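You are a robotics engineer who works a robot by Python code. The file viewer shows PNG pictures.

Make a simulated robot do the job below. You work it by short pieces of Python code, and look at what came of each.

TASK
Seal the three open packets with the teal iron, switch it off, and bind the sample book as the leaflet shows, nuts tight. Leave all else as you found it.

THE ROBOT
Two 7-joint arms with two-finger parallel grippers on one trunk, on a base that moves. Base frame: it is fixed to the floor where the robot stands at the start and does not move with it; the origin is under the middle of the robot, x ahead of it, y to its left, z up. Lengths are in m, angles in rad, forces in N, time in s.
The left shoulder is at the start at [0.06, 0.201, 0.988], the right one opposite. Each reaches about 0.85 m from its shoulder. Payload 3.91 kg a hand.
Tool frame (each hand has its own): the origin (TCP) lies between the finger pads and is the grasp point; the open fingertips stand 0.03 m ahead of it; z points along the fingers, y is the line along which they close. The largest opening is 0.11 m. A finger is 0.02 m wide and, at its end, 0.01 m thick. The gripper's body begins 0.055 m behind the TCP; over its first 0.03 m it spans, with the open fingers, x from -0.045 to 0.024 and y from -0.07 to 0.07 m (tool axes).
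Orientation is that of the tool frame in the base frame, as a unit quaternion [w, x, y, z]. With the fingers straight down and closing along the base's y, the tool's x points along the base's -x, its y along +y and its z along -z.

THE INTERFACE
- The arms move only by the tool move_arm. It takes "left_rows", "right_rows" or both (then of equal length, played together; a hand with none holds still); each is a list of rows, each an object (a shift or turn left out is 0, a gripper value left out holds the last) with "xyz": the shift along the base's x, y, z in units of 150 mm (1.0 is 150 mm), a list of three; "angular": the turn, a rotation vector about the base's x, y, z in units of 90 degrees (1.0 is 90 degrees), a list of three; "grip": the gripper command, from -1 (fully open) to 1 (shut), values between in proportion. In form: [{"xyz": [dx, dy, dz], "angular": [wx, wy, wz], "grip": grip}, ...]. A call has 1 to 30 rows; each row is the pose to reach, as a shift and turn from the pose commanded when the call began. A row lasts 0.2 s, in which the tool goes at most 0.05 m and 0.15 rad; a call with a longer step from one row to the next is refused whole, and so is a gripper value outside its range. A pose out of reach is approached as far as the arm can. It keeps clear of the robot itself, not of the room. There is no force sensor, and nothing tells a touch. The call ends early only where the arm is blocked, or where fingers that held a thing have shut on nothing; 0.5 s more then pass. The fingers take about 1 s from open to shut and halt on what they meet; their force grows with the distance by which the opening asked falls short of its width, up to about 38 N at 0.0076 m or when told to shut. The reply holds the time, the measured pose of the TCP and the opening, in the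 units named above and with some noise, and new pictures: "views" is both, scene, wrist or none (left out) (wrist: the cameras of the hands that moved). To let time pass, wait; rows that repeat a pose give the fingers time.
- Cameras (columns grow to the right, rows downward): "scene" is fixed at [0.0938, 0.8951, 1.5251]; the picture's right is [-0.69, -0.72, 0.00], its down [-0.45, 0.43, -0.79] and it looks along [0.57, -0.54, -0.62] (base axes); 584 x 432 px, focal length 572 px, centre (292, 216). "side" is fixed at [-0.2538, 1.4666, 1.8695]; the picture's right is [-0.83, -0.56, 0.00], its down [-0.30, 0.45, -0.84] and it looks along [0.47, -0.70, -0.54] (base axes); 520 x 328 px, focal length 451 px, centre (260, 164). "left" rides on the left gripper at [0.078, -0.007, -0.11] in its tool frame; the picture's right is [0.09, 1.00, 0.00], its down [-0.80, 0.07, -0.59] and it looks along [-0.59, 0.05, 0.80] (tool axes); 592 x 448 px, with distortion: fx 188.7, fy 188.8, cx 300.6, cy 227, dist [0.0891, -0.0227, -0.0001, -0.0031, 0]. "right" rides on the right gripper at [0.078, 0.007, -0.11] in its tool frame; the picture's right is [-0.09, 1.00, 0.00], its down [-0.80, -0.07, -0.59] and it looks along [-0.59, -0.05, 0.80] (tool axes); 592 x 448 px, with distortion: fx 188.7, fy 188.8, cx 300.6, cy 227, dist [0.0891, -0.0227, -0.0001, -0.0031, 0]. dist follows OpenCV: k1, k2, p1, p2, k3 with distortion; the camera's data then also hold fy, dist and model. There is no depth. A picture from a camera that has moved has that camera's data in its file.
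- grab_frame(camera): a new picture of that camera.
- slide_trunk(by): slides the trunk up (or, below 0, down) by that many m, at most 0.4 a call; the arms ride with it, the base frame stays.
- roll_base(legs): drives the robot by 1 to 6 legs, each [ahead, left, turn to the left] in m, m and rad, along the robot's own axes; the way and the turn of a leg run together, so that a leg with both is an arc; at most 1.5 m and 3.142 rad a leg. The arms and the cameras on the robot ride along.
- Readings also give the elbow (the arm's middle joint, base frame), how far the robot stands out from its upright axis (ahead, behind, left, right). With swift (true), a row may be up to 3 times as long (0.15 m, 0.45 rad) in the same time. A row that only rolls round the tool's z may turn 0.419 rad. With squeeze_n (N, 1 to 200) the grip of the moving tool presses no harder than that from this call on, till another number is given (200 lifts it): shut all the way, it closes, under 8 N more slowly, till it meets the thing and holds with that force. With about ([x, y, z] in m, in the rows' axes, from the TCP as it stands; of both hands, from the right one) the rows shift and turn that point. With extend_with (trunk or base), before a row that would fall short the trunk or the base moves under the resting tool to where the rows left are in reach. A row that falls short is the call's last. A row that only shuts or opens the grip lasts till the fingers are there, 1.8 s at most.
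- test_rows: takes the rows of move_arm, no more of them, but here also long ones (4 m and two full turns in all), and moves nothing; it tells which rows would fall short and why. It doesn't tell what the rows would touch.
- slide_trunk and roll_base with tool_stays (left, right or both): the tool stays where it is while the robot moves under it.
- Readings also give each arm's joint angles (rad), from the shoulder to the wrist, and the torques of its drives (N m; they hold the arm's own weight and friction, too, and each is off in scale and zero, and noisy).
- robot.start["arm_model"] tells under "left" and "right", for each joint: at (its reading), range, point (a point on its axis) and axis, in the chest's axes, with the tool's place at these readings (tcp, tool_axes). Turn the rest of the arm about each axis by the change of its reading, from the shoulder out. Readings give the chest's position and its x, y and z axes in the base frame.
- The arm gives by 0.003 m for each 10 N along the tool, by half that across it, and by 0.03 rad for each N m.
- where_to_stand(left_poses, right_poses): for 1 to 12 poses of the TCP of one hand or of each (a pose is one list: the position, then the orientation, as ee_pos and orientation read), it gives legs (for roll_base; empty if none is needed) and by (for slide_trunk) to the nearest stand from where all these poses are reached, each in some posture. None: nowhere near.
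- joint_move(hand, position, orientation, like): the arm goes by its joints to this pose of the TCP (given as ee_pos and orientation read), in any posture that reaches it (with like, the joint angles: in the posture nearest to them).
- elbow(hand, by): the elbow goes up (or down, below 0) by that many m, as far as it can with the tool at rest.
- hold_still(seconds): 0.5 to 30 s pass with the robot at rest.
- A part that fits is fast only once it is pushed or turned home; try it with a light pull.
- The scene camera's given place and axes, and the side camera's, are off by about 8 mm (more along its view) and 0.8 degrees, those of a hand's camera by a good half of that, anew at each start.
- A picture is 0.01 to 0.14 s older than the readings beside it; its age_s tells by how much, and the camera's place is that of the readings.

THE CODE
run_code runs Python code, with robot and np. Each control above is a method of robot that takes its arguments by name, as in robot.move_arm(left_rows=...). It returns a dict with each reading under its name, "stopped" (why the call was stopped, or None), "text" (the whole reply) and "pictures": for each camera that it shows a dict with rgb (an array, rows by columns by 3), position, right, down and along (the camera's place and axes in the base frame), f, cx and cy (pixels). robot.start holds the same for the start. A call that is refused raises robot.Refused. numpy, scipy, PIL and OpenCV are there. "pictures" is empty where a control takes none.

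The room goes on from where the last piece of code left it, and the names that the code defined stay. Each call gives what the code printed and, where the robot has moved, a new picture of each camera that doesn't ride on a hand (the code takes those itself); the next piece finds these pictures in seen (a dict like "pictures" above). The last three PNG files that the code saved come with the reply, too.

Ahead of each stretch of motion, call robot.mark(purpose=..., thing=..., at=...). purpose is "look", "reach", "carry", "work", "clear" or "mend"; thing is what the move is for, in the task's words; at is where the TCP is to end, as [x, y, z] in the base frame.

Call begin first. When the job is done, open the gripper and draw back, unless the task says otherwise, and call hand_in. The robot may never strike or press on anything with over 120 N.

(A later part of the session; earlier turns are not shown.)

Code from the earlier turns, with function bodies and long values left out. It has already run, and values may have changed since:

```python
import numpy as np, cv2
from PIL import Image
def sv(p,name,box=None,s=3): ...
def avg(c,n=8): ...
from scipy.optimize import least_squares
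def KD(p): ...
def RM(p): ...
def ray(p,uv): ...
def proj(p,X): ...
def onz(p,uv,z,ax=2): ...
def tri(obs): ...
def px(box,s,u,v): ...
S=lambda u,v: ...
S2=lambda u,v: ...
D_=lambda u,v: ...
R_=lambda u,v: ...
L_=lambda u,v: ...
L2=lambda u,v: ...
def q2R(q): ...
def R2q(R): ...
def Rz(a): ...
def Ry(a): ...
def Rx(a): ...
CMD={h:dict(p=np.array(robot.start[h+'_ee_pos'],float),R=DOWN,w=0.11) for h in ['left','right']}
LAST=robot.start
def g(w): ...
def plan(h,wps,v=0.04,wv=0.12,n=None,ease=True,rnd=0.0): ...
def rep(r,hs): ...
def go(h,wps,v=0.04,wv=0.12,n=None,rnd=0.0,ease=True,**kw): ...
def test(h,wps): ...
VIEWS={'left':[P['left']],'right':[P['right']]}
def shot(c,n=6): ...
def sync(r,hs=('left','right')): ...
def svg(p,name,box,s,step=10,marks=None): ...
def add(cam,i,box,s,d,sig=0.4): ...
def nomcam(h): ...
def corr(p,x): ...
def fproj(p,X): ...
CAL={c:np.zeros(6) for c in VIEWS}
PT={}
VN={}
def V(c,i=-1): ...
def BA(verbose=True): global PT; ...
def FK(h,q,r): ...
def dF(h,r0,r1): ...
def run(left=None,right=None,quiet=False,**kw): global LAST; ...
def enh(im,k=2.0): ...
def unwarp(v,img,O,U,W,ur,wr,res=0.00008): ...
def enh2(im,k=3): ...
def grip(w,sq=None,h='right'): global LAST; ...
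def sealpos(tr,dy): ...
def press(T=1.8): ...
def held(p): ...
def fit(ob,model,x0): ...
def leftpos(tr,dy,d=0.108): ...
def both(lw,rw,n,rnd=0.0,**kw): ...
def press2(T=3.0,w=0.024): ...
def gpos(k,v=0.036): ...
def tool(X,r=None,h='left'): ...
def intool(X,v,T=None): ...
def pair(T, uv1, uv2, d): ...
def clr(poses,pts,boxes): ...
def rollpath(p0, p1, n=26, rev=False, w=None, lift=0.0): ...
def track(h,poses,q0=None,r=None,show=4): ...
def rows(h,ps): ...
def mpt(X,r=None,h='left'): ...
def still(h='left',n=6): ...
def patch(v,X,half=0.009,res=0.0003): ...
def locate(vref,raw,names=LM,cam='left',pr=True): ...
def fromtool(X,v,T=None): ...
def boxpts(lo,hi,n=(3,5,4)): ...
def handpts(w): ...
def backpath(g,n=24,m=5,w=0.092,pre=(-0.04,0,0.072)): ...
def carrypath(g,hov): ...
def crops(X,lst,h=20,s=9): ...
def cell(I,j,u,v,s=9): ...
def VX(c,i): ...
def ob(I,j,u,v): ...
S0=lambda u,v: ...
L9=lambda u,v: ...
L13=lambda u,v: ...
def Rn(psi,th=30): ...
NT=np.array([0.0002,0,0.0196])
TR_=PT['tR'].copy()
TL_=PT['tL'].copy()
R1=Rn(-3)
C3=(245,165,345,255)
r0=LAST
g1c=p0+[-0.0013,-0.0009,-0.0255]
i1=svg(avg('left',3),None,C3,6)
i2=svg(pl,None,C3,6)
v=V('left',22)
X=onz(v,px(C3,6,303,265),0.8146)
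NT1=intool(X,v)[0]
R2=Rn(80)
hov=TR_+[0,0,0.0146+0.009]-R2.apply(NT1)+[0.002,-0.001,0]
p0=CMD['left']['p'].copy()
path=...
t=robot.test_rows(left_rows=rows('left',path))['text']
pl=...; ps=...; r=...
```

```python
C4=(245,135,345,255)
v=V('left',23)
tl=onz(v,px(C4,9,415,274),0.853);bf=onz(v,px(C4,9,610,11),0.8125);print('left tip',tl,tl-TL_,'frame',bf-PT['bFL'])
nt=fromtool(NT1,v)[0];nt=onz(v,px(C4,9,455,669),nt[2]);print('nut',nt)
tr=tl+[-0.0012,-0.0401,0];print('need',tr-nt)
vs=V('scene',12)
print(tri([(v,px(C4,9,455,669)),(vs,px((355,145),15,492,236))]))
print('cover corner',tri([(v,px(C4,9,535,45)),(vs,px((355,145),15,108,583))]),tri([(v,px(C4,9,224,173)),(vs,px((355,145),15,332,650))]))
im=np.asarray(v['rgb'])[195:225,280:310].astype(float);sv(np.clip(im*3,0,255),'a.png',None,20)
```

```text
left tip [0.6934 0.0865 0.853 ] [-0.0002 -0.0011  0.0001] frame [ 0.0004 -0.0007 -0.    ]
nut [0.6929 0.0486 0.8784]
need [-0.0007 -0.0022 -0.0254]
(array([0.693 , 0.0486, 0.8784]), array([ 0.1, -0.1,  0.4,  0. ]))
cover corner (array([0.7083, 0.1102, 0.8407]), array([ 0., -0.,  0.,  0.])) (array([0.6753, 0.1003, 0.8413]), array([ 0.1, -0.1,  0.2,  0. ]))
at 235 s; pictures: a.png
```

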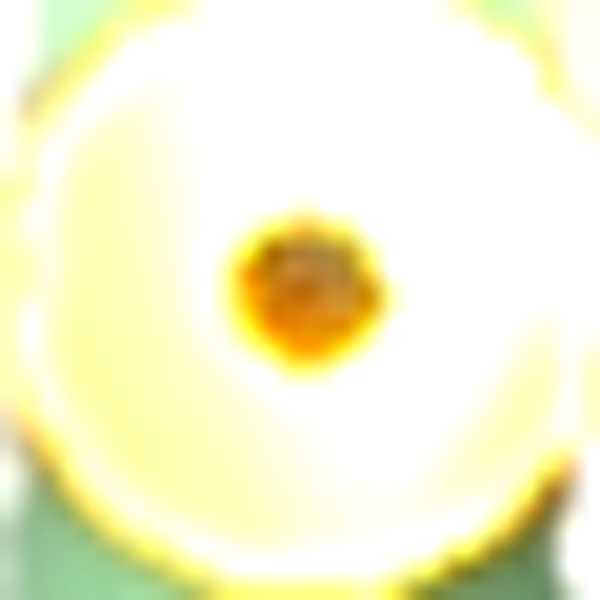

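```python
def blob(v,X,rad=5,dark=False):
    c=fproj(v,np.array(X))[0];im=np.asarray(v['rgb']).astype(float);ch=im[...,0]
    for it in range(4):
        x0,y0=int(round(c[0])),int(round(c[1]));yy,xx=np.mgrid[y0-rad-1:y0+rad+2,x0-rad-1:x0+rad+2]
        m=(xx-c[0])**2+(yy-c[1])**2<=rad*rad;a=ch[yy,xx]*(-1 if dark else 1)
        w=np.maximum(a-(a[m].max()*0.55+a[m].min()*0.45),0)*m
        c=np.array([(w*xx).sum(),(w*yy).sum()])/w.sum()
    return c
def nutoff(NTx,n=4):
    v=corr(avg('left',n),CAL['left'])
    ut=blob(v,TL_+[0,-0.0005,0]);tl=onz(v,ut,0.853)
    nt=fromtool(NTx,v)[0];un_=blob(v,nt,7,True);nt=onz(v,un_,nt[2])
    print('  tip dev',tl-TL_,'nut px',un_,'nut',nt,'need',(tl+[-0.0012,-0.0401,0]-nt)[:2])
    return v,(tl+[-0.0012,-0.0401,0]-nt)[:2],[ut,un_]
nutoff(NT1)
p0=CMD['left']['p'].copy()
r=go('left',[(p0+[-0.0007,-0.0022,-0.009],R2)],n=3);rA=r
v,d,m=nutoff(NT1);svg(v,'a.png',C4,7,marks=m)
ps=avg('scene');sv(ps,'b.png',(355,145,425,205),12)
```

```text
tip dev [ 0.     -0.0014  0.0001] nut px [295.0542 208.8257] nut [0.6929 0.0486 0.8784] need [-0.0005 -0.0025]
t 236.0 stopped None
left cmd [0.692  0.0336 0.8863] meas [0.6905 0.0334 0.8866] rot err [-0.0021  0.0021 -0.0023] w 0.0208
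   q [-0.773  1.201 -0.386  0.97  -0.41   1.426 -1.066] tau [ -6.9  -23.74  -1.06  -5.92  -0.49   0.33  -0.15]
  tip dev [-0.0003 -0.0022  0.0001] nut px [295.2165 210.2369] nut [0.6917 0.0433 0.8684] need [0.0004 0.002 ]
at 236 s; pictures: scene, side, a.png, b.png
```

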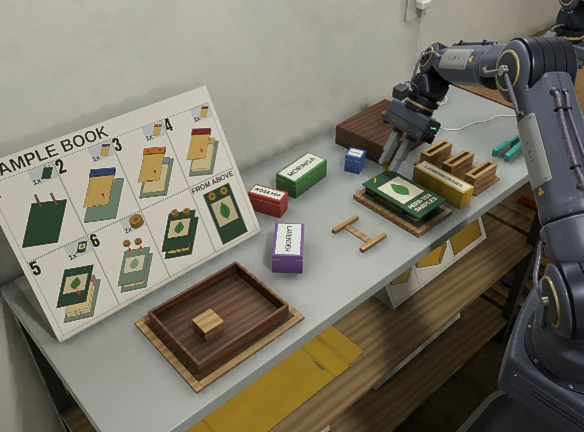

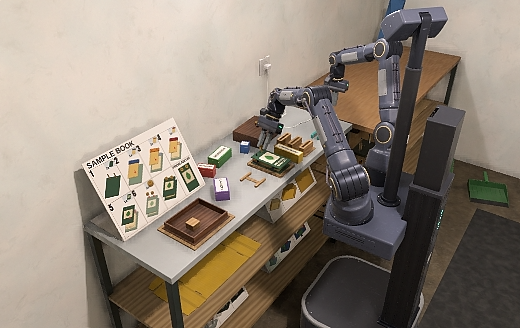

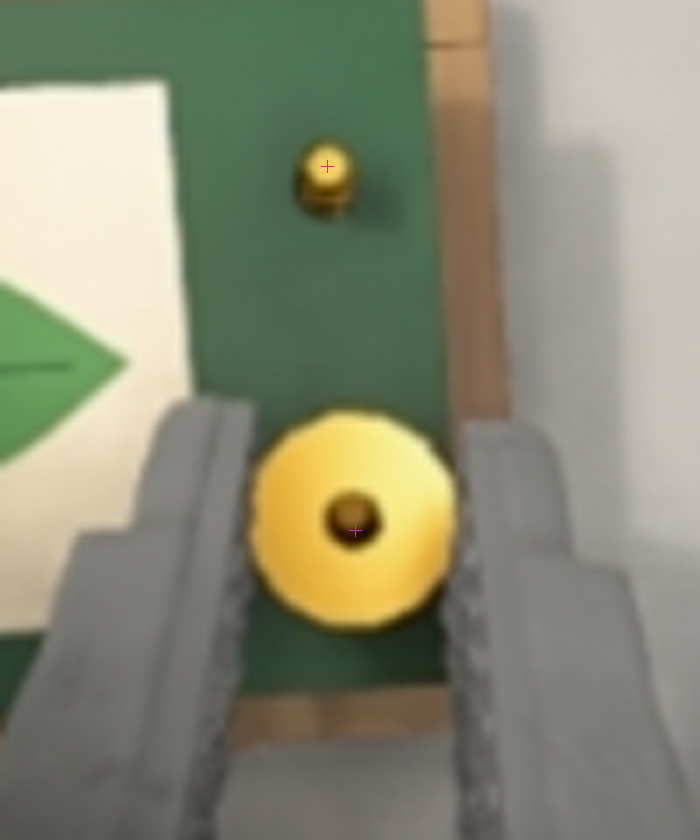

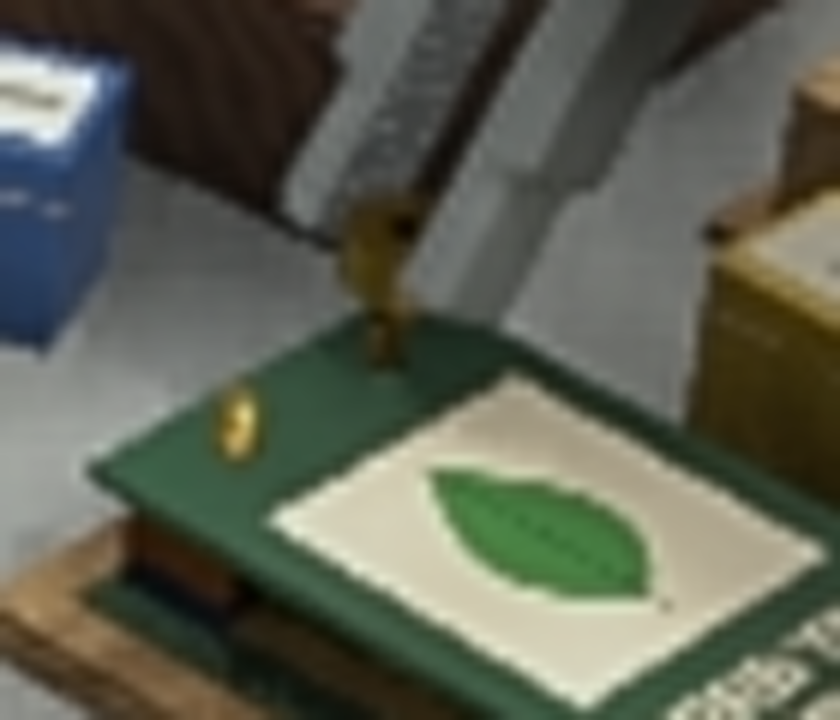

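```python
def ring(v,X):
    # centre of the nut's brass face
    c=fproj(v,np.array(X))[0];im=np.asarray(v['rgb']).astype(float);ch=(im[...,0]-im[...,2]).astype(np.float32)
    for it in range(3):
        P=[]
        for a in np.linspace(0,2*np.pi,48,endpoint=False):
            rr=np.arange(10,22,0.2);d=np.array([np.cos(a),np.sin(a)]);uv=(c+rr[:,None]*d).astype(np.float32)
            s=cv2.remap(ch,uv[None,:,0],uv[None,:,1],cv2.INTER_CUBIC)[0];gr_=np.gradient(s);P.append(c+rr[np.argmin(gr_)]*d)
        P=np.array(P);f=least_squares(lambda x:np.linalg.norm(P-x[:2],axis=1)-x[2],np.r_[c,15],loss='cauchy',f_scale=0.4);c=f.x[:2]
    return c,f.x[2]
def nutoff(NTx,ref=None,dl=(-0.0012,-0.0401,0),n=4):
    v=corr(avg('left',n),CAL['left'])
    ut=blob(v,TL_+[0,-0.0005,0]);tl=onz(v,ut,0.853)
    nt=fromtool(NTx,v)[0];un_,rad=ring(v,nt);nt=onz(v,un_,nt[2])
    print('  tip dev',tl-TL_,'nut px',un_,round(rad,2),'nut',nt,'need',(tl+dl-nt)[:2])
    return v,(tl+dl-nt)[:2],[ut,un_]
nutoff(NT1)
p0=CMD['left']['p'].copy()
r=go('left',[(p0+[0.0002,0.0007,-0.0055],R2)],n=3);print(dF('left',rA,r))
v,d,m=nutoff(NT1);svg(v,'a.png',C4,7,marks=m)
ps=avg('scene');sv(ps,'b.png',(355,145,425,205),12)
```

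```text
tip dev [-0.0003 -0.0022  0.0001] nut px [295.0531 208.8501] 15.12 nut [0.6917 0.0444 0.8684] need [0.0004 0.0009]
t 236.8 stopped None
left cmd [0.6922 0.0343 0.8808] meas [0.6896 0.0357 0.8811] rot err [-0.0037  0.0002 -0.    ] w 0.0208
   q [-0.771  1.206 -0.386  0.977 -0.412  1.415 -1.061] tau [ -7.11 -22.77  -1.01  -5.91  -0.48   0.37  -0.09]
[ 0.3148 -0.6439 -1.4703]
  tip dev [ 0.0001 -0.0016  0.0001] nut px [295.0787 208.8532] 15.17 nut [0.6924 0.0457 0.8637] need [0.0001 0.0002]
at 237 s; pictures: scene, side, a.png, b.png
```

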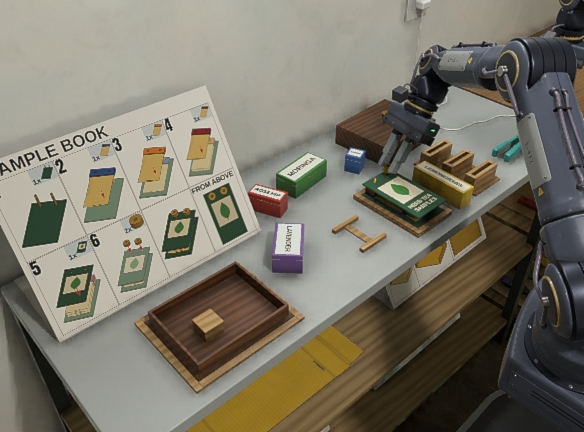

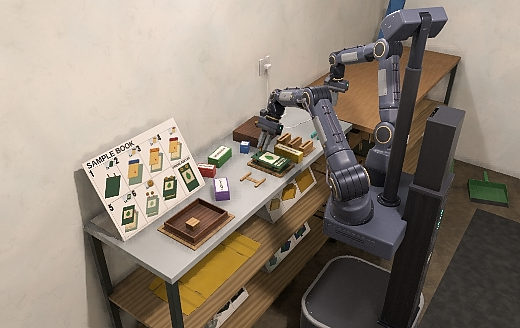

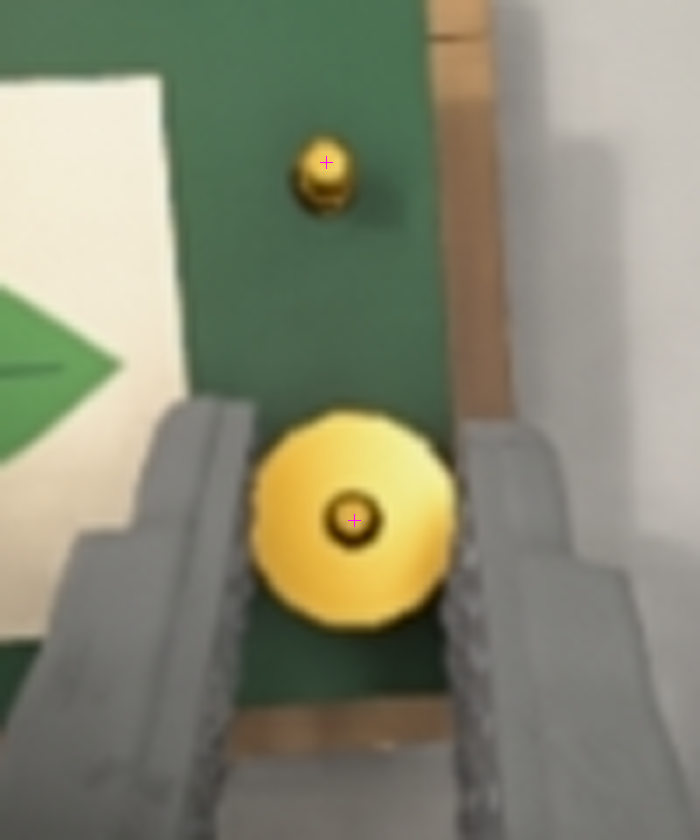

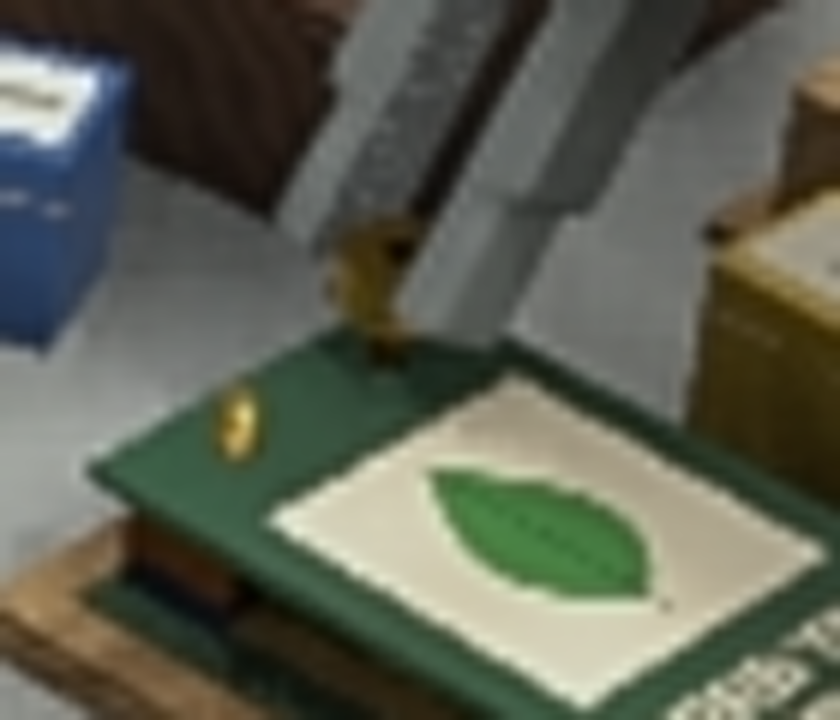

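```python
robot.mark(purpose='work',thing='first nut',at=list(CMD['left']['p']-[0,0,0.003]))
p0=CMD['left']['p'].copy();rB=LAST
r=go('left',[(p0+[0,0,-0.003],R2)],n=2);print(dF('left',rA,r),dF('left',rB,r))
v,d,m=nutoff(NT1);svg(v,'a.png',C4,7,marks=m)
ps=avg('scene');sv(ps,'b.png',(355,145,425,205),12)
```

```text
t 237.5 stopped None
left cmd [0.6922 0.0343 0.8778] meas [0.6892 0.0341 0.8784] rot err [-0.0037  0.0002 -0.    ] w 0.0208
   q [-0.77   1.21  -0.386  0.979 -0.412  1.408 -1.059] tau [ -7.21 -23.11  -0.96  -5.76  -0.47   0.33  -0.07]
[-0.2339 -0.5037 -0.8811] [-0.547   0.1375  0.5915]
  tip dev [-0.0003 -0.0018  0.0001] nut px [295.0285 208.91  ] 15.11 nut [0.6919 0.0457 0.8599] need [ 0.0002 -0.0001]
at 238 s; pictures: scene, side, a.png, b.png
```

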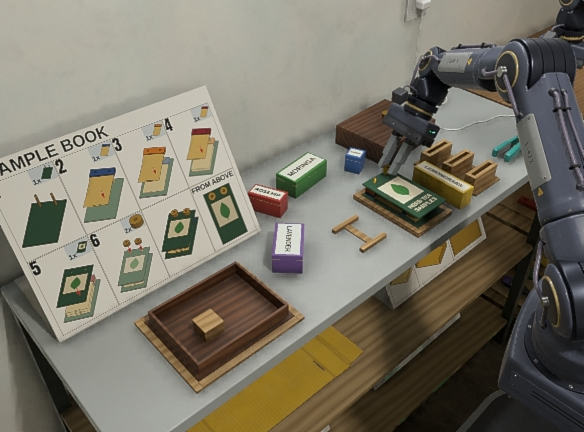

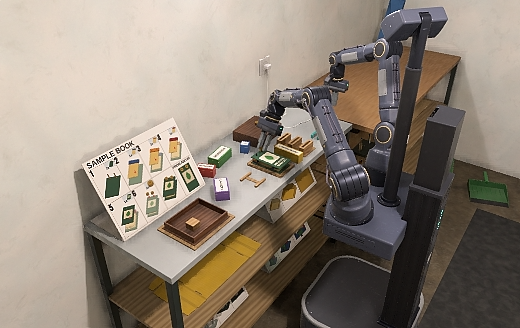

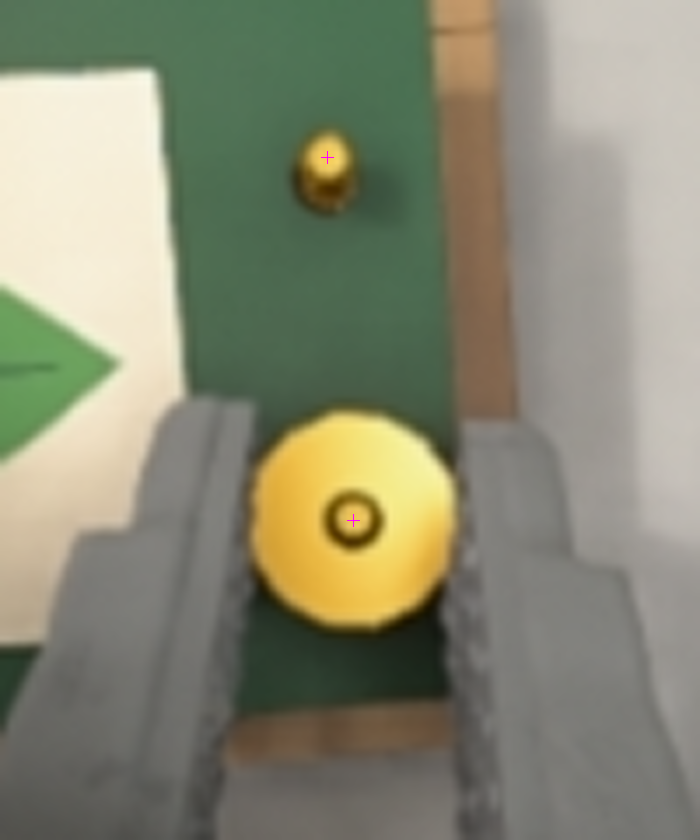

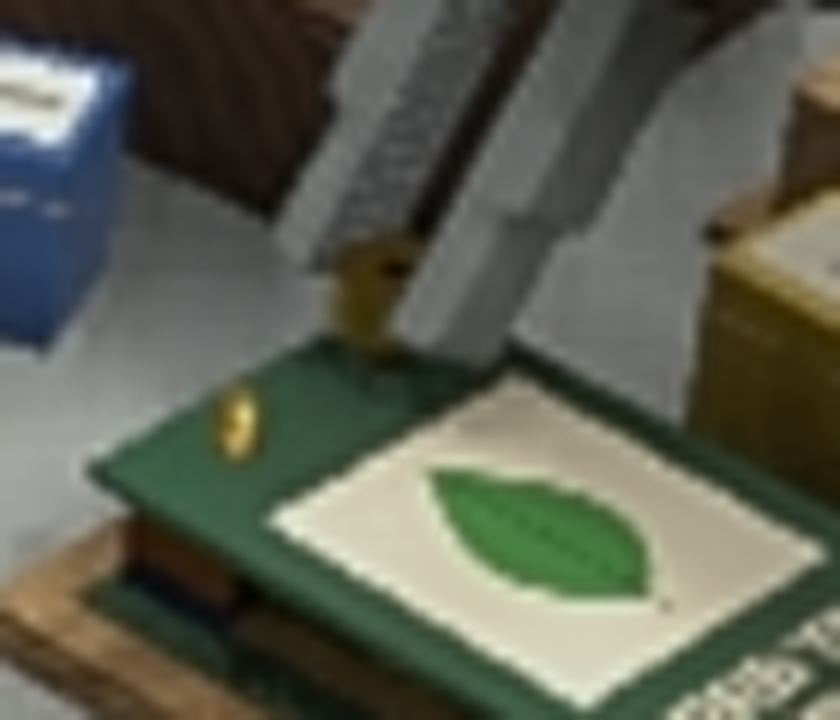

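```python
p0=CMD['left']['p'].copy();rB=LAST
r=go('left',[(p0+[0,0,-0.003],R2)],n=2);print(dF('left',rA,r),dF('left',rB,r))
v,d,m=nutoff(NT1);svg(v,'a.png',C4,7,marks=m)
ps=avg('scene');sv(ps,'b.png',(355,145,425,205),12)
```

```text
t 238.1 stopped None
left cmd [0.6922 0.0343 0.8748] meas [0.6906 0.0346 0.8767] rot err [-0.0024 -0.0006 -0.0031] w 0.0208
   q [-0.768  1.213 -0.386  0.981 -0.412  1.405 -1.058] tau [ -7.47 -22.7   -0.87  -5.02  -0.33   0.53  -0.05]
[-2.1637 -0.1618 -1.2214] [-1.9275  0.3403 -0.3405]
  tip dev [ 0.0003 -0.0004  0.0001] nut px [295.1369 208.8601] 15.19 nut [0.6927 0.0474 0.8576] need [-0.0001 -0.0003]
at 238 s; pictures: scene, side, a.png, b.png
```

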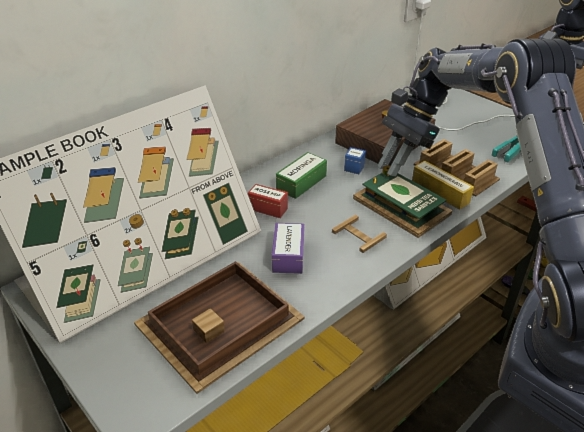

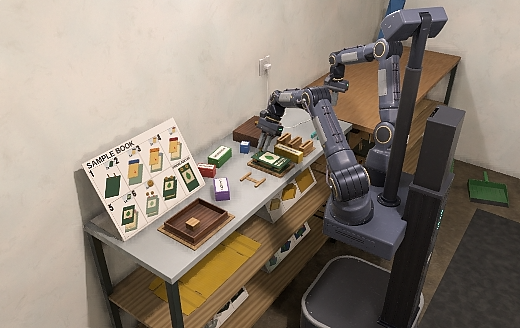

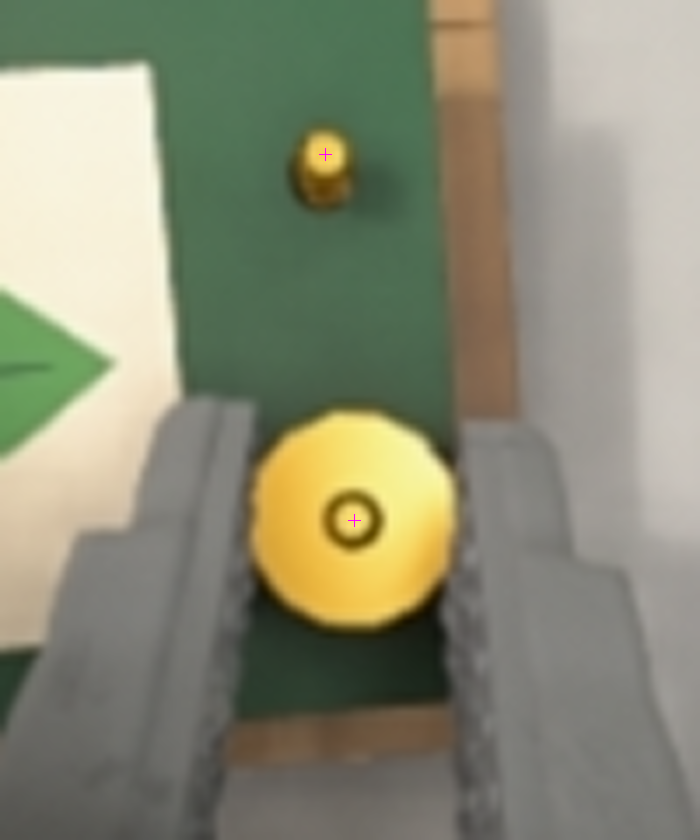

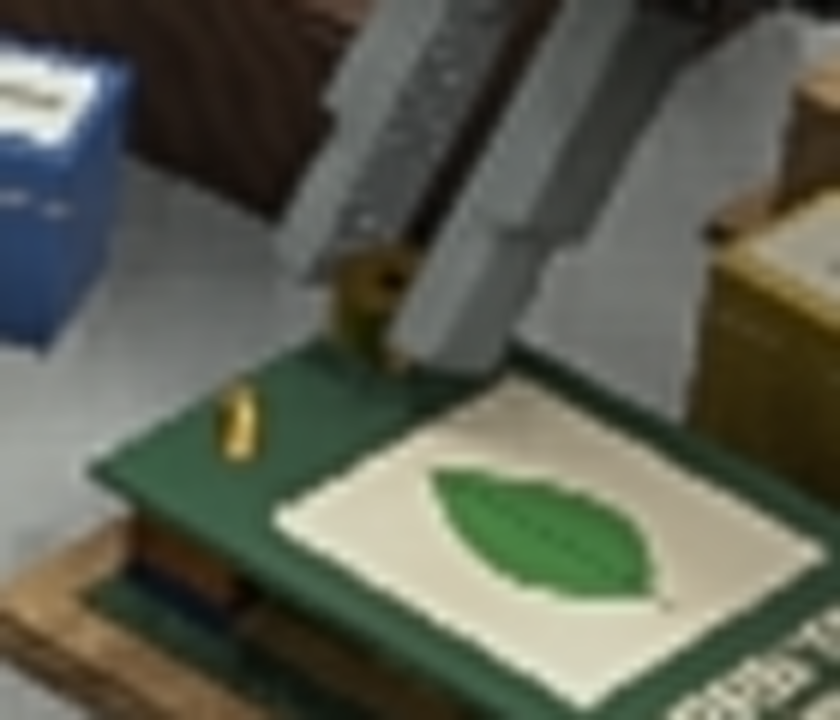

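```python
robot.mark(purpose='reach',thing='first nut',at=[0.6945,0.046,0.8745])
grip(0.036,None,'left')
v,d,m=nutoff(NT1);i1=svg(v,None,C4,6,marks=m)
top=np.array([0.6945,0.0455,0.889])
pa=plan('left',[(top,Rn(95,0),0.036)],v=0.02,wv=0.135,ease=False)
pb=[(top,Rn(a,0),0.036) for a in np.linspace(95,290,10)[1:]]
pc=[(top+[0,0,z],Rn(295,0),0.036) for z in (-0.006,-0.012,-0.0145)]
path=pa+pb+pc
t=robot.test_rows(left_rows=rows('left',path))['text'];print(len(path),t);track('left',path,show=6)
if t.startswith('every'):
    r=run(left=path)
    pl=shot('left');i2=svg(pl,None,C4,6);Image.fromarray(np.hstack([i1,i2])).save('a.png')
    ps=avg('scene');sv(ps,'b.png',(355,145,425,205),12);sv(pl,'c.png',None,2)
```

```text
grip 0.036 None -> 0.0364 t 238.9
  tip dev [-0.0006 -0.001   0.0001] nut px [294.9981 208.303 ] 15.4 nut [0.692  0.0472 0.8562] need [-0.0002 -0.0007]
17 every row is in reach
6 [-0.58  1.03 -0.32  1.09 -0.05  1.19 -0.69] elbow [0.428 0.162 1.209] wrist [0.694 0.045 1.094] 0.0
12 [-0.79  1.14 -0.8   1.09  0.41  1.24  1.33] elbow [0.404 0.094 1.196] wrist [0.695 0.045 1.094] 0.0
17 [-0.84  1.22 -0.95  1.1   0.58  1.25  2.08] elbow [0.4   0.068 1.179] wrist [0.695 0.046 1.08 ] 0.0
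t 242.8 stopped None
left cmd [0.6945 0.0455 0.8745] meas [0.6931 0.0466 0.8754] rot err [0.0049 0.004  0.0012] w 0.0364
   q [-0.883  1.203 -0.976  1.166  0.588  1.227  2.072] tau [ -7.32 -21.66  -2.88  -5.07  -0.08   0.03  -0.14]
left view 24 [ 0.7323 -0.0208  0.9842]
at 243 s; pictures: scene, side, a.png, b.png, c.png
```

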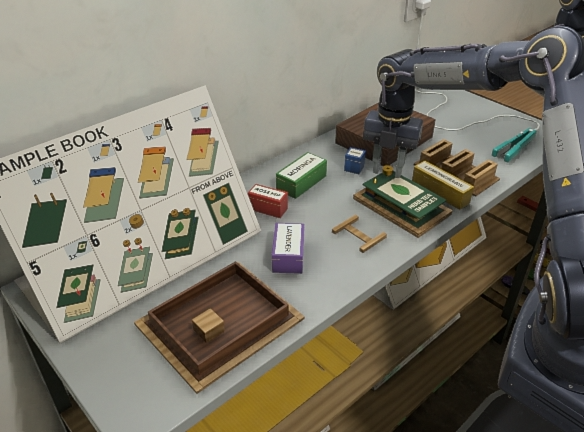

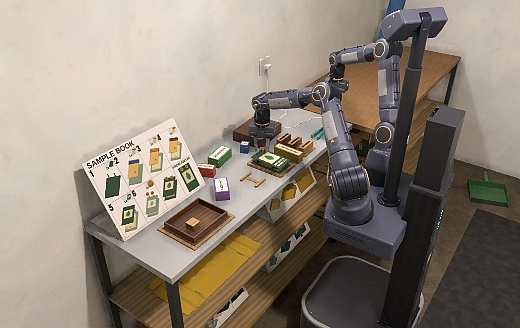

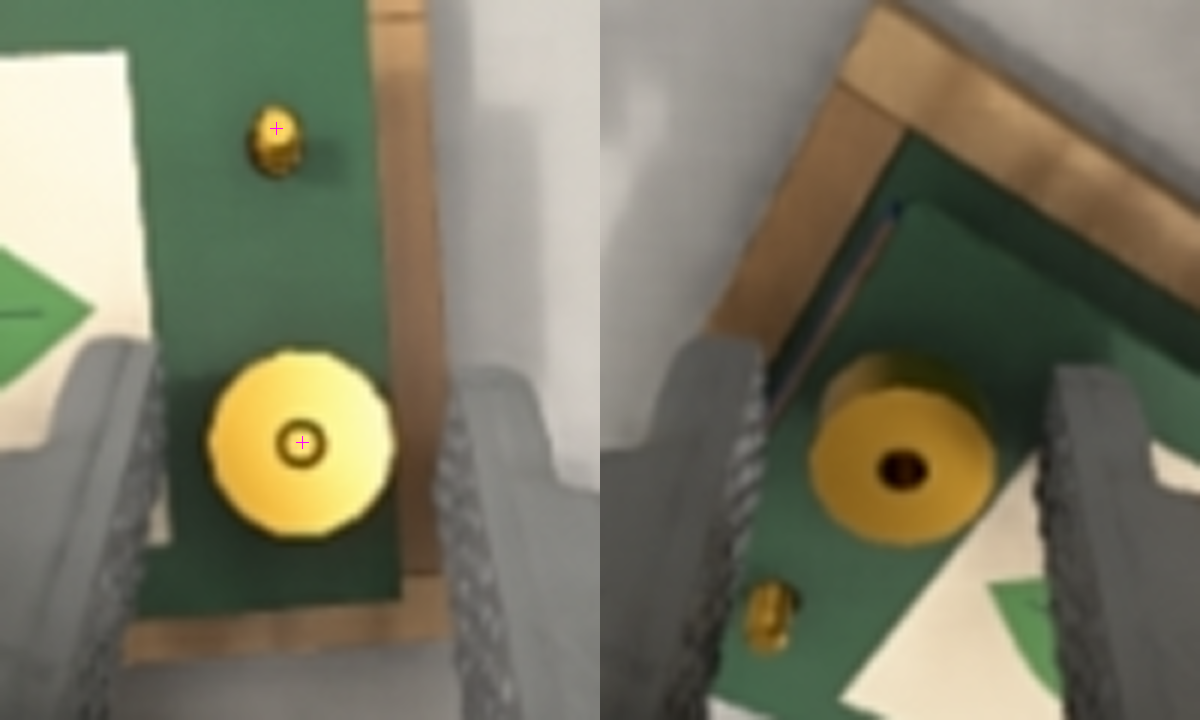

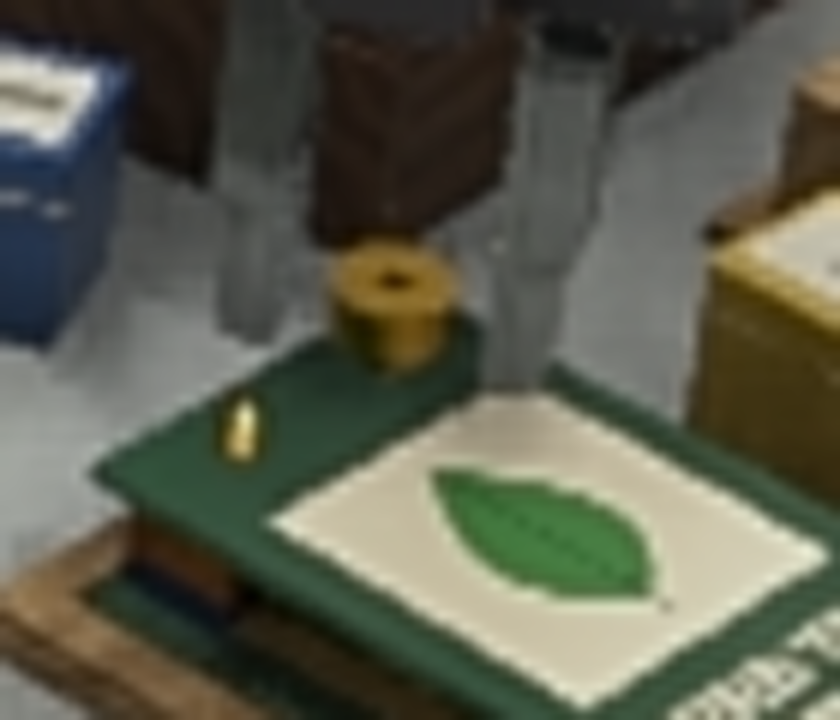

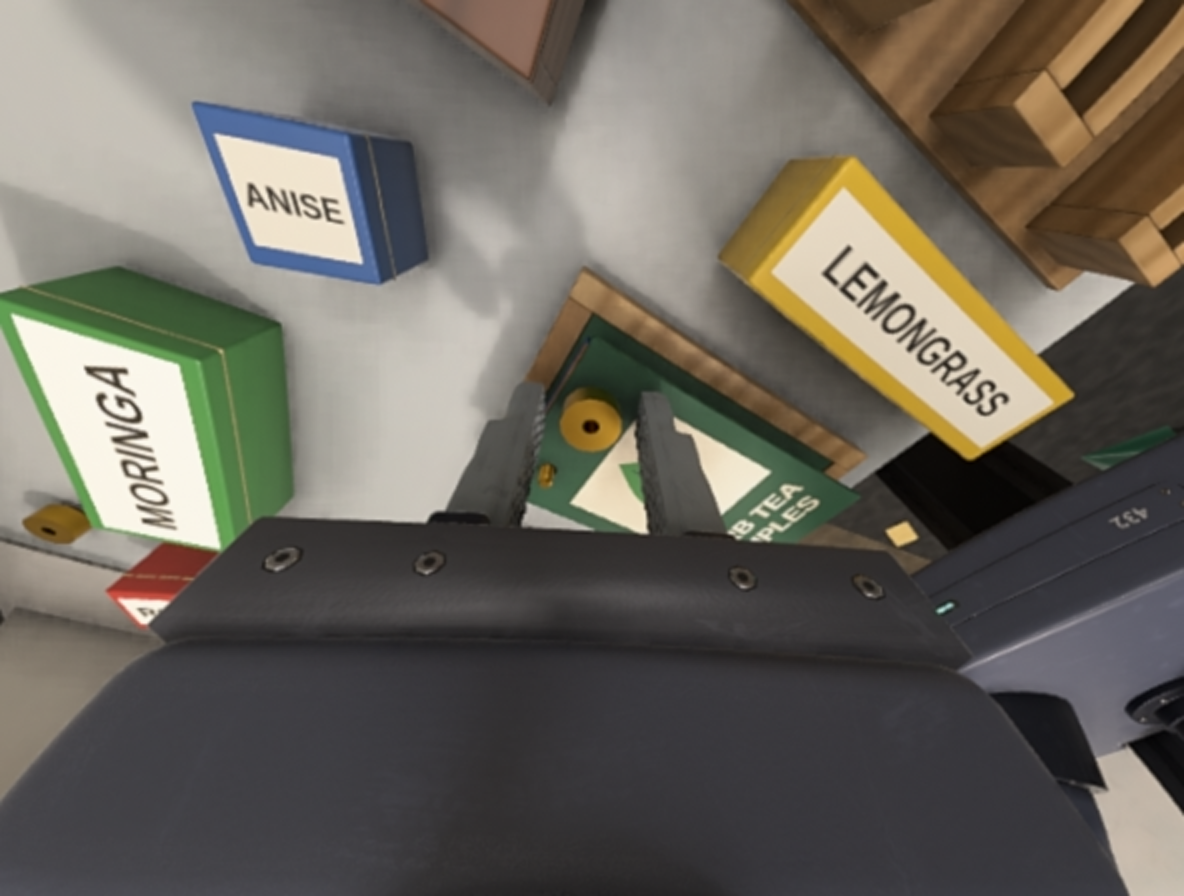

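```python
ps=shot('scene');vs=V('scene')
add('left',24,(0,0),2,dict(lFL=(771,272),lFR=(845,187),lNL=(976,449),lNR=(1058,399),boxNLb=(549,104),bNR=(865,455),mNR=(181,366),mNL=(219,547),mFR=(12,314)))
add('left',24,C4,6,dict(nA=(303,468,0.2),tL=(166,646)))
add('scene',len(VIEWS['scene'])-1,(355,145),12,dict(nA=(395,280,0.2)))
add('left',23,C4,9,dict(tL=(415,274,0.3),bFL=(610,11)))
add('left',23,(0,0),2.5,dict(mNR=(1087,329),mFR=(1213,296)))
add('left',24,(0,0),2,dict(nut2=(47,529)));add('left',7,(422,180),9,dict(nut2=(245,172,0.7)));add('left',9,(440,174),9,dict(nut2=(260,170,0.7)))
add('left',9,(330,130),5,dict(tR=(531,45),tL=(688,54),boxNLb=(158,18)))
BA(['nA','tL','tR','nut2'])
TL=corr(nomcam('left'),CAL['left'])
v=V('left',24);print(VN[('left',24)],intool(PT['nA'],v),'tcp',fromtool([0,0,0.02],v))
X=onz(v,px(C4,6,303,468),PT['tR'][1],1);print(X,intool(X,v))
```

```text
scene view 13 [0.0938 0.8951 1.5251]
screws,tips [ 0.0238  0.0456  0.025  -0.0658  0.0096  0.056   0.0287]
left [-0.0053 -0.0025 -0.0029  0.0038 -0.0005  0.0065] +- [0.0013 0.001  0.001  0.0001 0.0005 0.0005]
right [-0.0012  0.0053  0.0057  0.0047 -0.0033  0.0003] +- [0.0016 0.0014 0.0012 0.0003 0.0005 0.0005]
scene [ 0.0044 -0.0063 -0.0011 -0.011  -0.0059 -0.0103] +- [0.0026 0.002  0.0014 0.0023 0.0031 0.0028]
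side [ 0.0017 -0.0048  0.0009 -0.0043  0.0011 -0.0004] +- [0.0036 0.0037 0.0049 0.0073 0.007  0.0066]
{('left', 0): 0.25, ('left', 1): 0.36, ('left', 7): 0.3, ('left', 8): 0.16, ('left', 9): 0.28, ('left', 10): 0.36, ('left', 17): 0.21, ('left', 18): 0.32, ('left', 23): 0.18, ('left', 24): 0.69, ('right', 0): 0.43, ('right', 1): 0.33, ('right', 2): 0.16, ('right', 3): 0.18, ('right', 13): 0.4, ('right', 14): 0.32, ('scene', 0): 0.34, ('scene', 2): 0.12, ('scene', 13): 0.04, ('side', 0): 0.33, 'left': 0.24, 'right': 0.23}
  out ('left', 1) sNL [-1.2    -0.1074]
  out ('left', 24) lNL [ 2.7936 -0.2662]
  out ('left', 24) lNR [-0.7215  1.1308]
  out ('right', 0) wc [-1.1655  1.0562]
  out ('right', 1) rTR [-1.5104 -0.3383]
  out ('right', 13) rTR [-0.4436 -1.1158]
  out ('scene', 0) lNL [0.0435 1.6478]
tL [0.6936 0.0875 0.8525] [0.0004 0.0003 0.0007]
tR [0.6925 0.0473 0.8527] [0.0004 0.0004 0.0007]
nA [0.6925 0.0469 0.8585] [0.0004 0.0004 0.0007]
nut2 [0.9175 0.295  0.8095] [0.0024 0.0032 0.002 ]
[ 0.0004 -0.0008 -0.0028  0.0008 -0.0004 -0.0005] [[0.     0.     0.0162]] tcp [[0.6925 0.0469 0.8546]]
[0.6922 0.0473 0.8577] [[-0.0005  0.0001  0.0169]]
at 243 s; pictures: none, as the robot has not moved
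```

```python
robot.mark(purpose='work',thing='first nut',at=[0.6945,0.0455,0.872])
PSI=295;rF=LAST
def turn(deg,dz,step=20,dxy=(0,0)):
    global PSI
    n=int(np.ceil(abs(deg)/step));p0=CMD['left']['p'].copy();w=CMD['left']['w']
    # sink first with a small turn, then pure rolls
    p1=p0+[dxy[0],dxy[1],dz];a0=np.sign(deg)*min(7,abs(deg))
    path=[(p1,Rn(PSI-a0,0),w)]+[(p1,Rn(PSI-a,0),w) for a in np.linspace(a0,deg,n+1)[1:]]
    r=run(left=path);PSI-=deg;print('  PSI',PSI,'dF',dF('left',rF,r));return r
def look():
    a=svg(avg('left',3),None,C4,5);b=svg(avg('scene',4),None,(345,150,465,240),5)
    return np.vstack([np.pad(a,((0,0),(50,50),(0,0))),b])
r=grip(0.0,20,'left');print(r['left_joint torques']);i0=look()
r=turn(120,-0.0012);i1=look()
Image.fromarray(np.hstack([i0,i1])).save('a.png')
```

```text
grip 0.0 20 -> 0.0208 t 244.1
[-6.8, -21.03, -2.86, -6.02, -0.01, 0.06, -0.07]
t 246.0 stopped None
left cmd [0.6945 0.0455 0.8733] meas [0.6931 0.0468 0.8756] rot err [-0.0021 -0.0019 -0.0048] w 0.0208
   q [-0.709  1.047 -0.545  1.171  0.155  1.134  0.209] tau [ -7.26 -21.34  -0.9   -7.13  -0.1   -0.17  -0.16]
  PSI 175 dF [ 4.1445 -3.7469 -1.4125]
at 246 s; pictures: scene, side, a.png
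```

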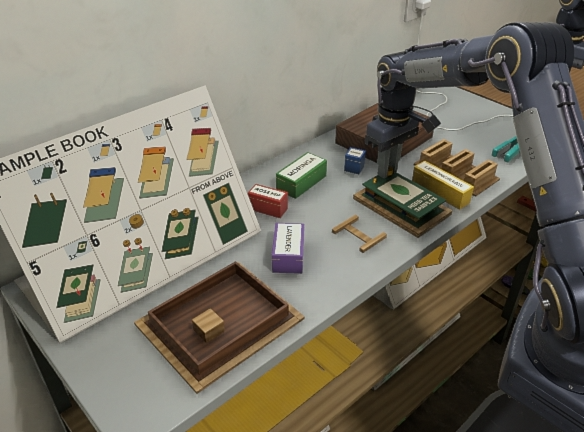

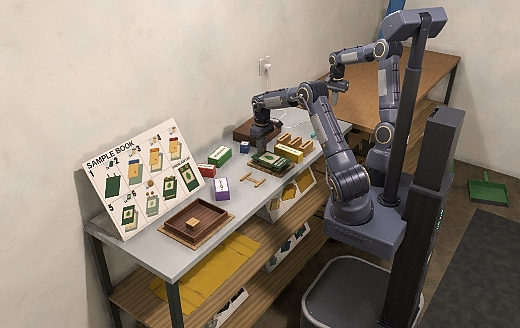

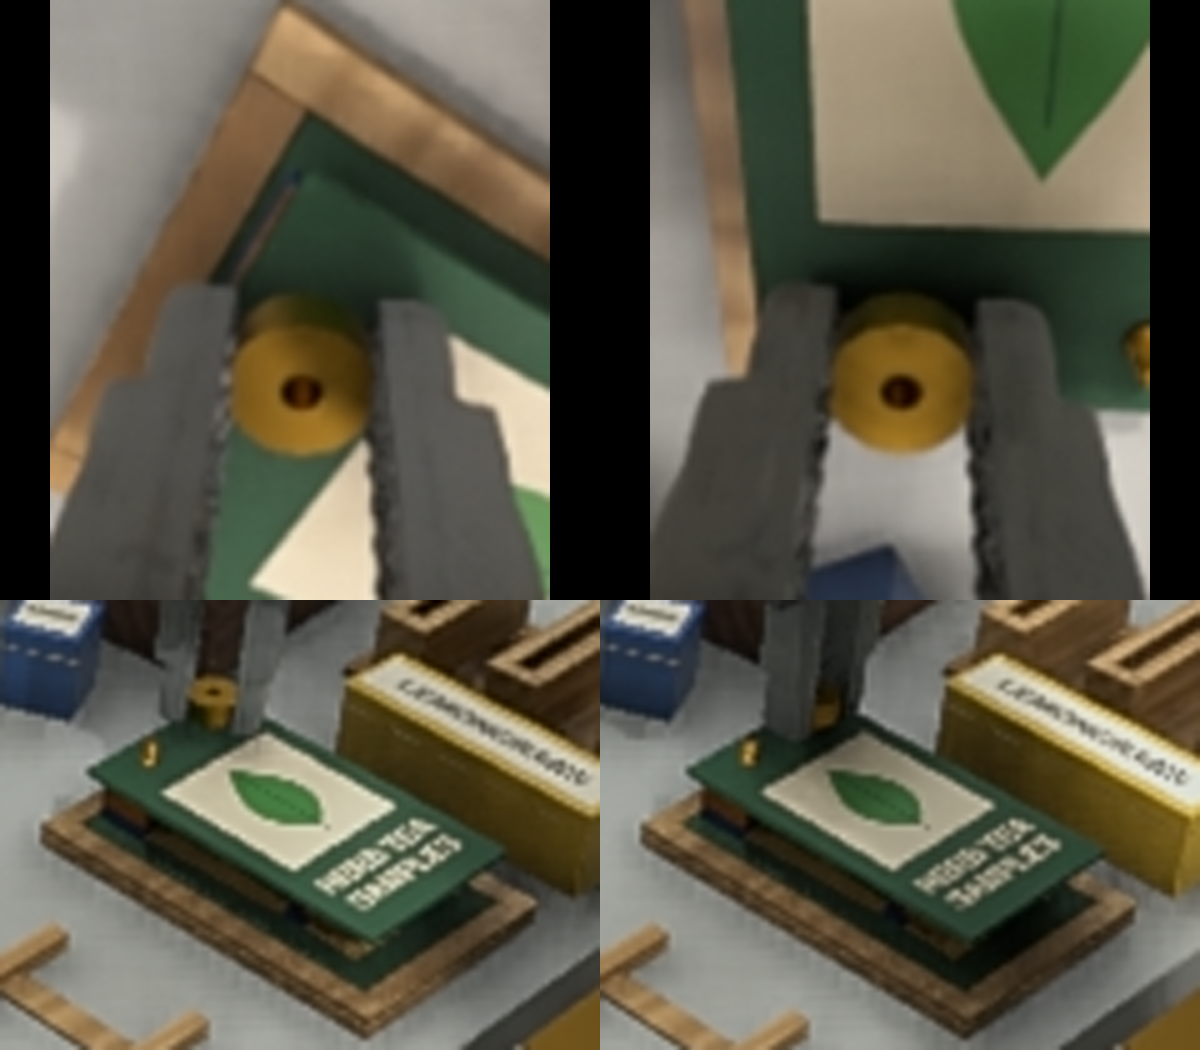

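```python
r=turn(100,-0.0003);i0=look()
ims=[i0]
if r['left_joint torques'][6]>-0.25 and not r['stopped']:
    r=turn(80,-0.0005);ims.append(look())
Image.fromarray(np.hstack(ims)).save('a.png');print(r["left joints allow a turn about the tool's z of"])
```

```text
t 247.6 stopped None
left cmd [0.6945 0.0455 0.873 ] meas [0.6934 0.0467 0.8752] rot err [-0.0028  0.0004 -0.002 ] w 0.0208
   q [-0.506  0.988 -0.148  1.169 -0.213  1.14  -1.321] tau [ -8.6  -20.55   1.03  -5.34   0.08  -0.37  -0.08]
  PSI 75 dF [ 0.2201 -5.8021 -1.4566]
t 248.9 stopped None
left cmd [0.6945 0.0455 0.8725] meas [0.6925 0.0462 0.8743] rot err [ 0.0042  0.0038 -0.0008] w 0.0208
   q [-0.36   0.993  0.138  1.161 -0.469  1.197 -2.569] tau [ -7.37 -20.47   1.84  -5.34  -0.05  -0.3   -0.14]
  PSI -5 dF [ 0.5713 -5.2745 -1.1638]
[0.524, -6.283]
at 249 s; pictures: scene, side, a.png
```

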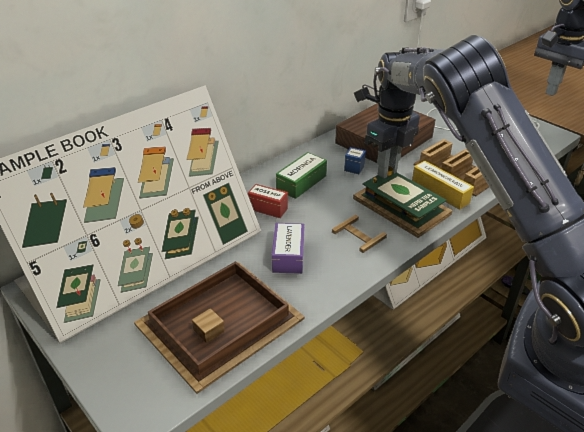

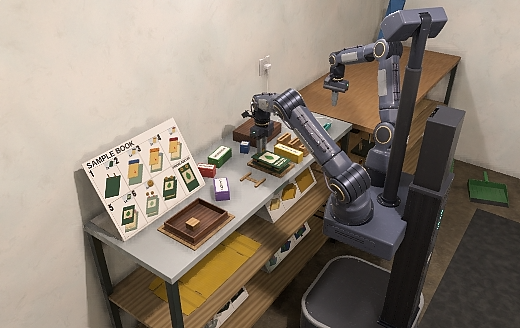

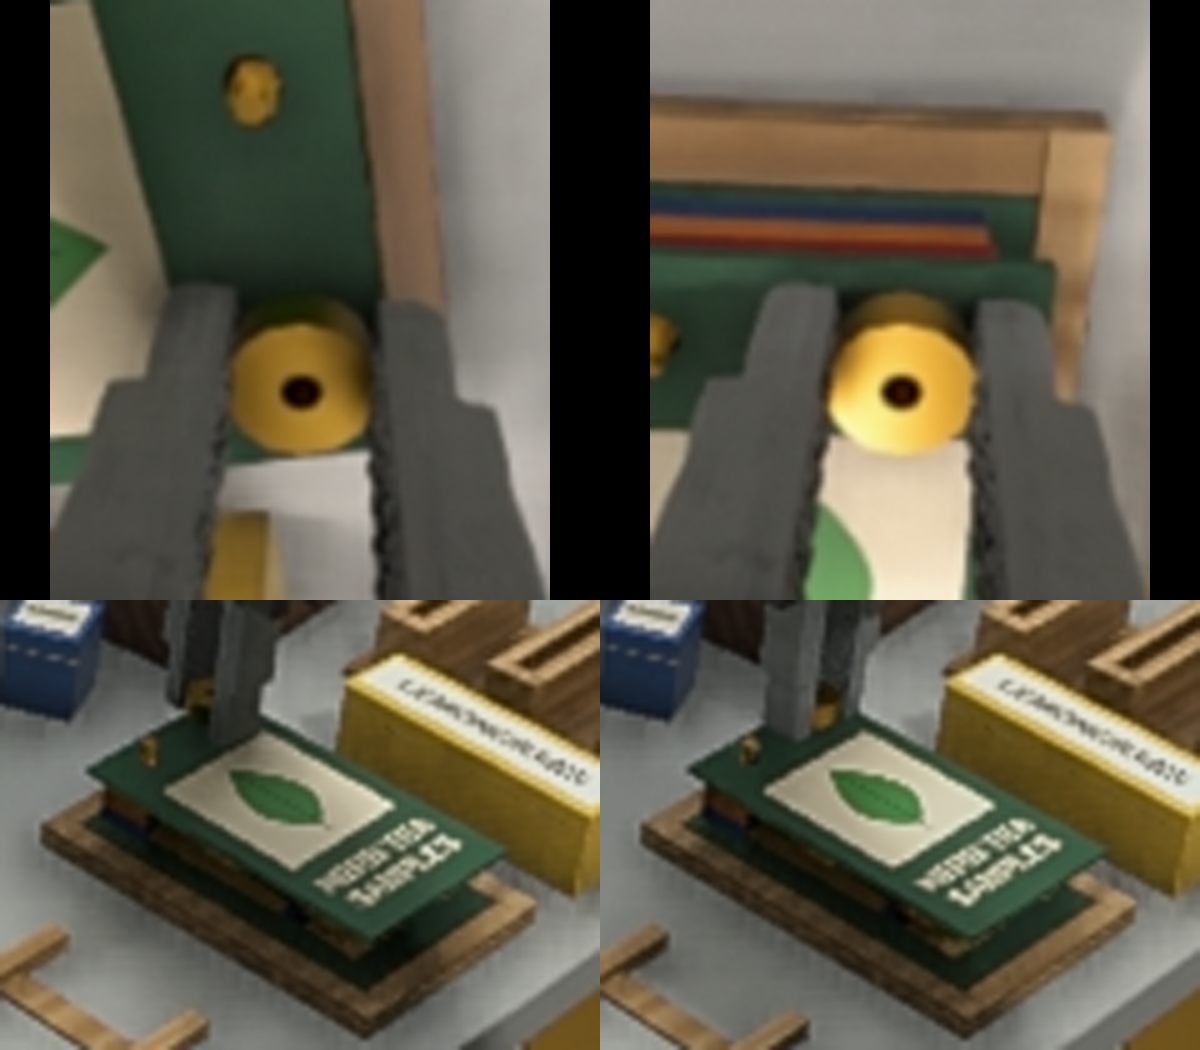

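```python
def windback(to,w=0.032):
    global PSI
    grip(w,None,'left');p=CMD['left']['p'].copy();n=int(np.ceil((to-PSI)/23.5))
    r=run(left=[(p,Rn(a,0),w) for a in np.linspace(PSI,to,n+1)[1:]]);PSI=to;return r
r=windback(340);rF=r
print(r["left joints allow a turn about the tool's z of"])
pl=shot('left');ps=shot('scene',10)
a=svg(VIEWS['scene'][13],None,(370,155,410,190),18);b=svg(ps,None,(370,155,410,190),18)
Image.fromarray(np.hstack([a,b])).save('a.png');svg(pl,'b.png',C4,7)
```

```text
grip 0.032 None -> 0.0319 t 249.8
t 253.5 stopped None
left cmd [0.6945 0.0455 0.8725] meas [0.6935 0.0461 0.8742] rot err [-0.0016  0.0023  0.0013] w 0.0319
   q [-0.925  1.276 -1.127  1.166  0.749  1.283  2.78 ] tau [ -7.6  -21.6   -3.38  -4.6   -0.01  -0.04  -0.17]
[6.283, -0.349]
left view 25 [0.7696 0.0275 0.9848]
scene view 14 [0.0938 0.8951 1.5251]
at 253 s; pictures: scene, side, a.png, b.png
```

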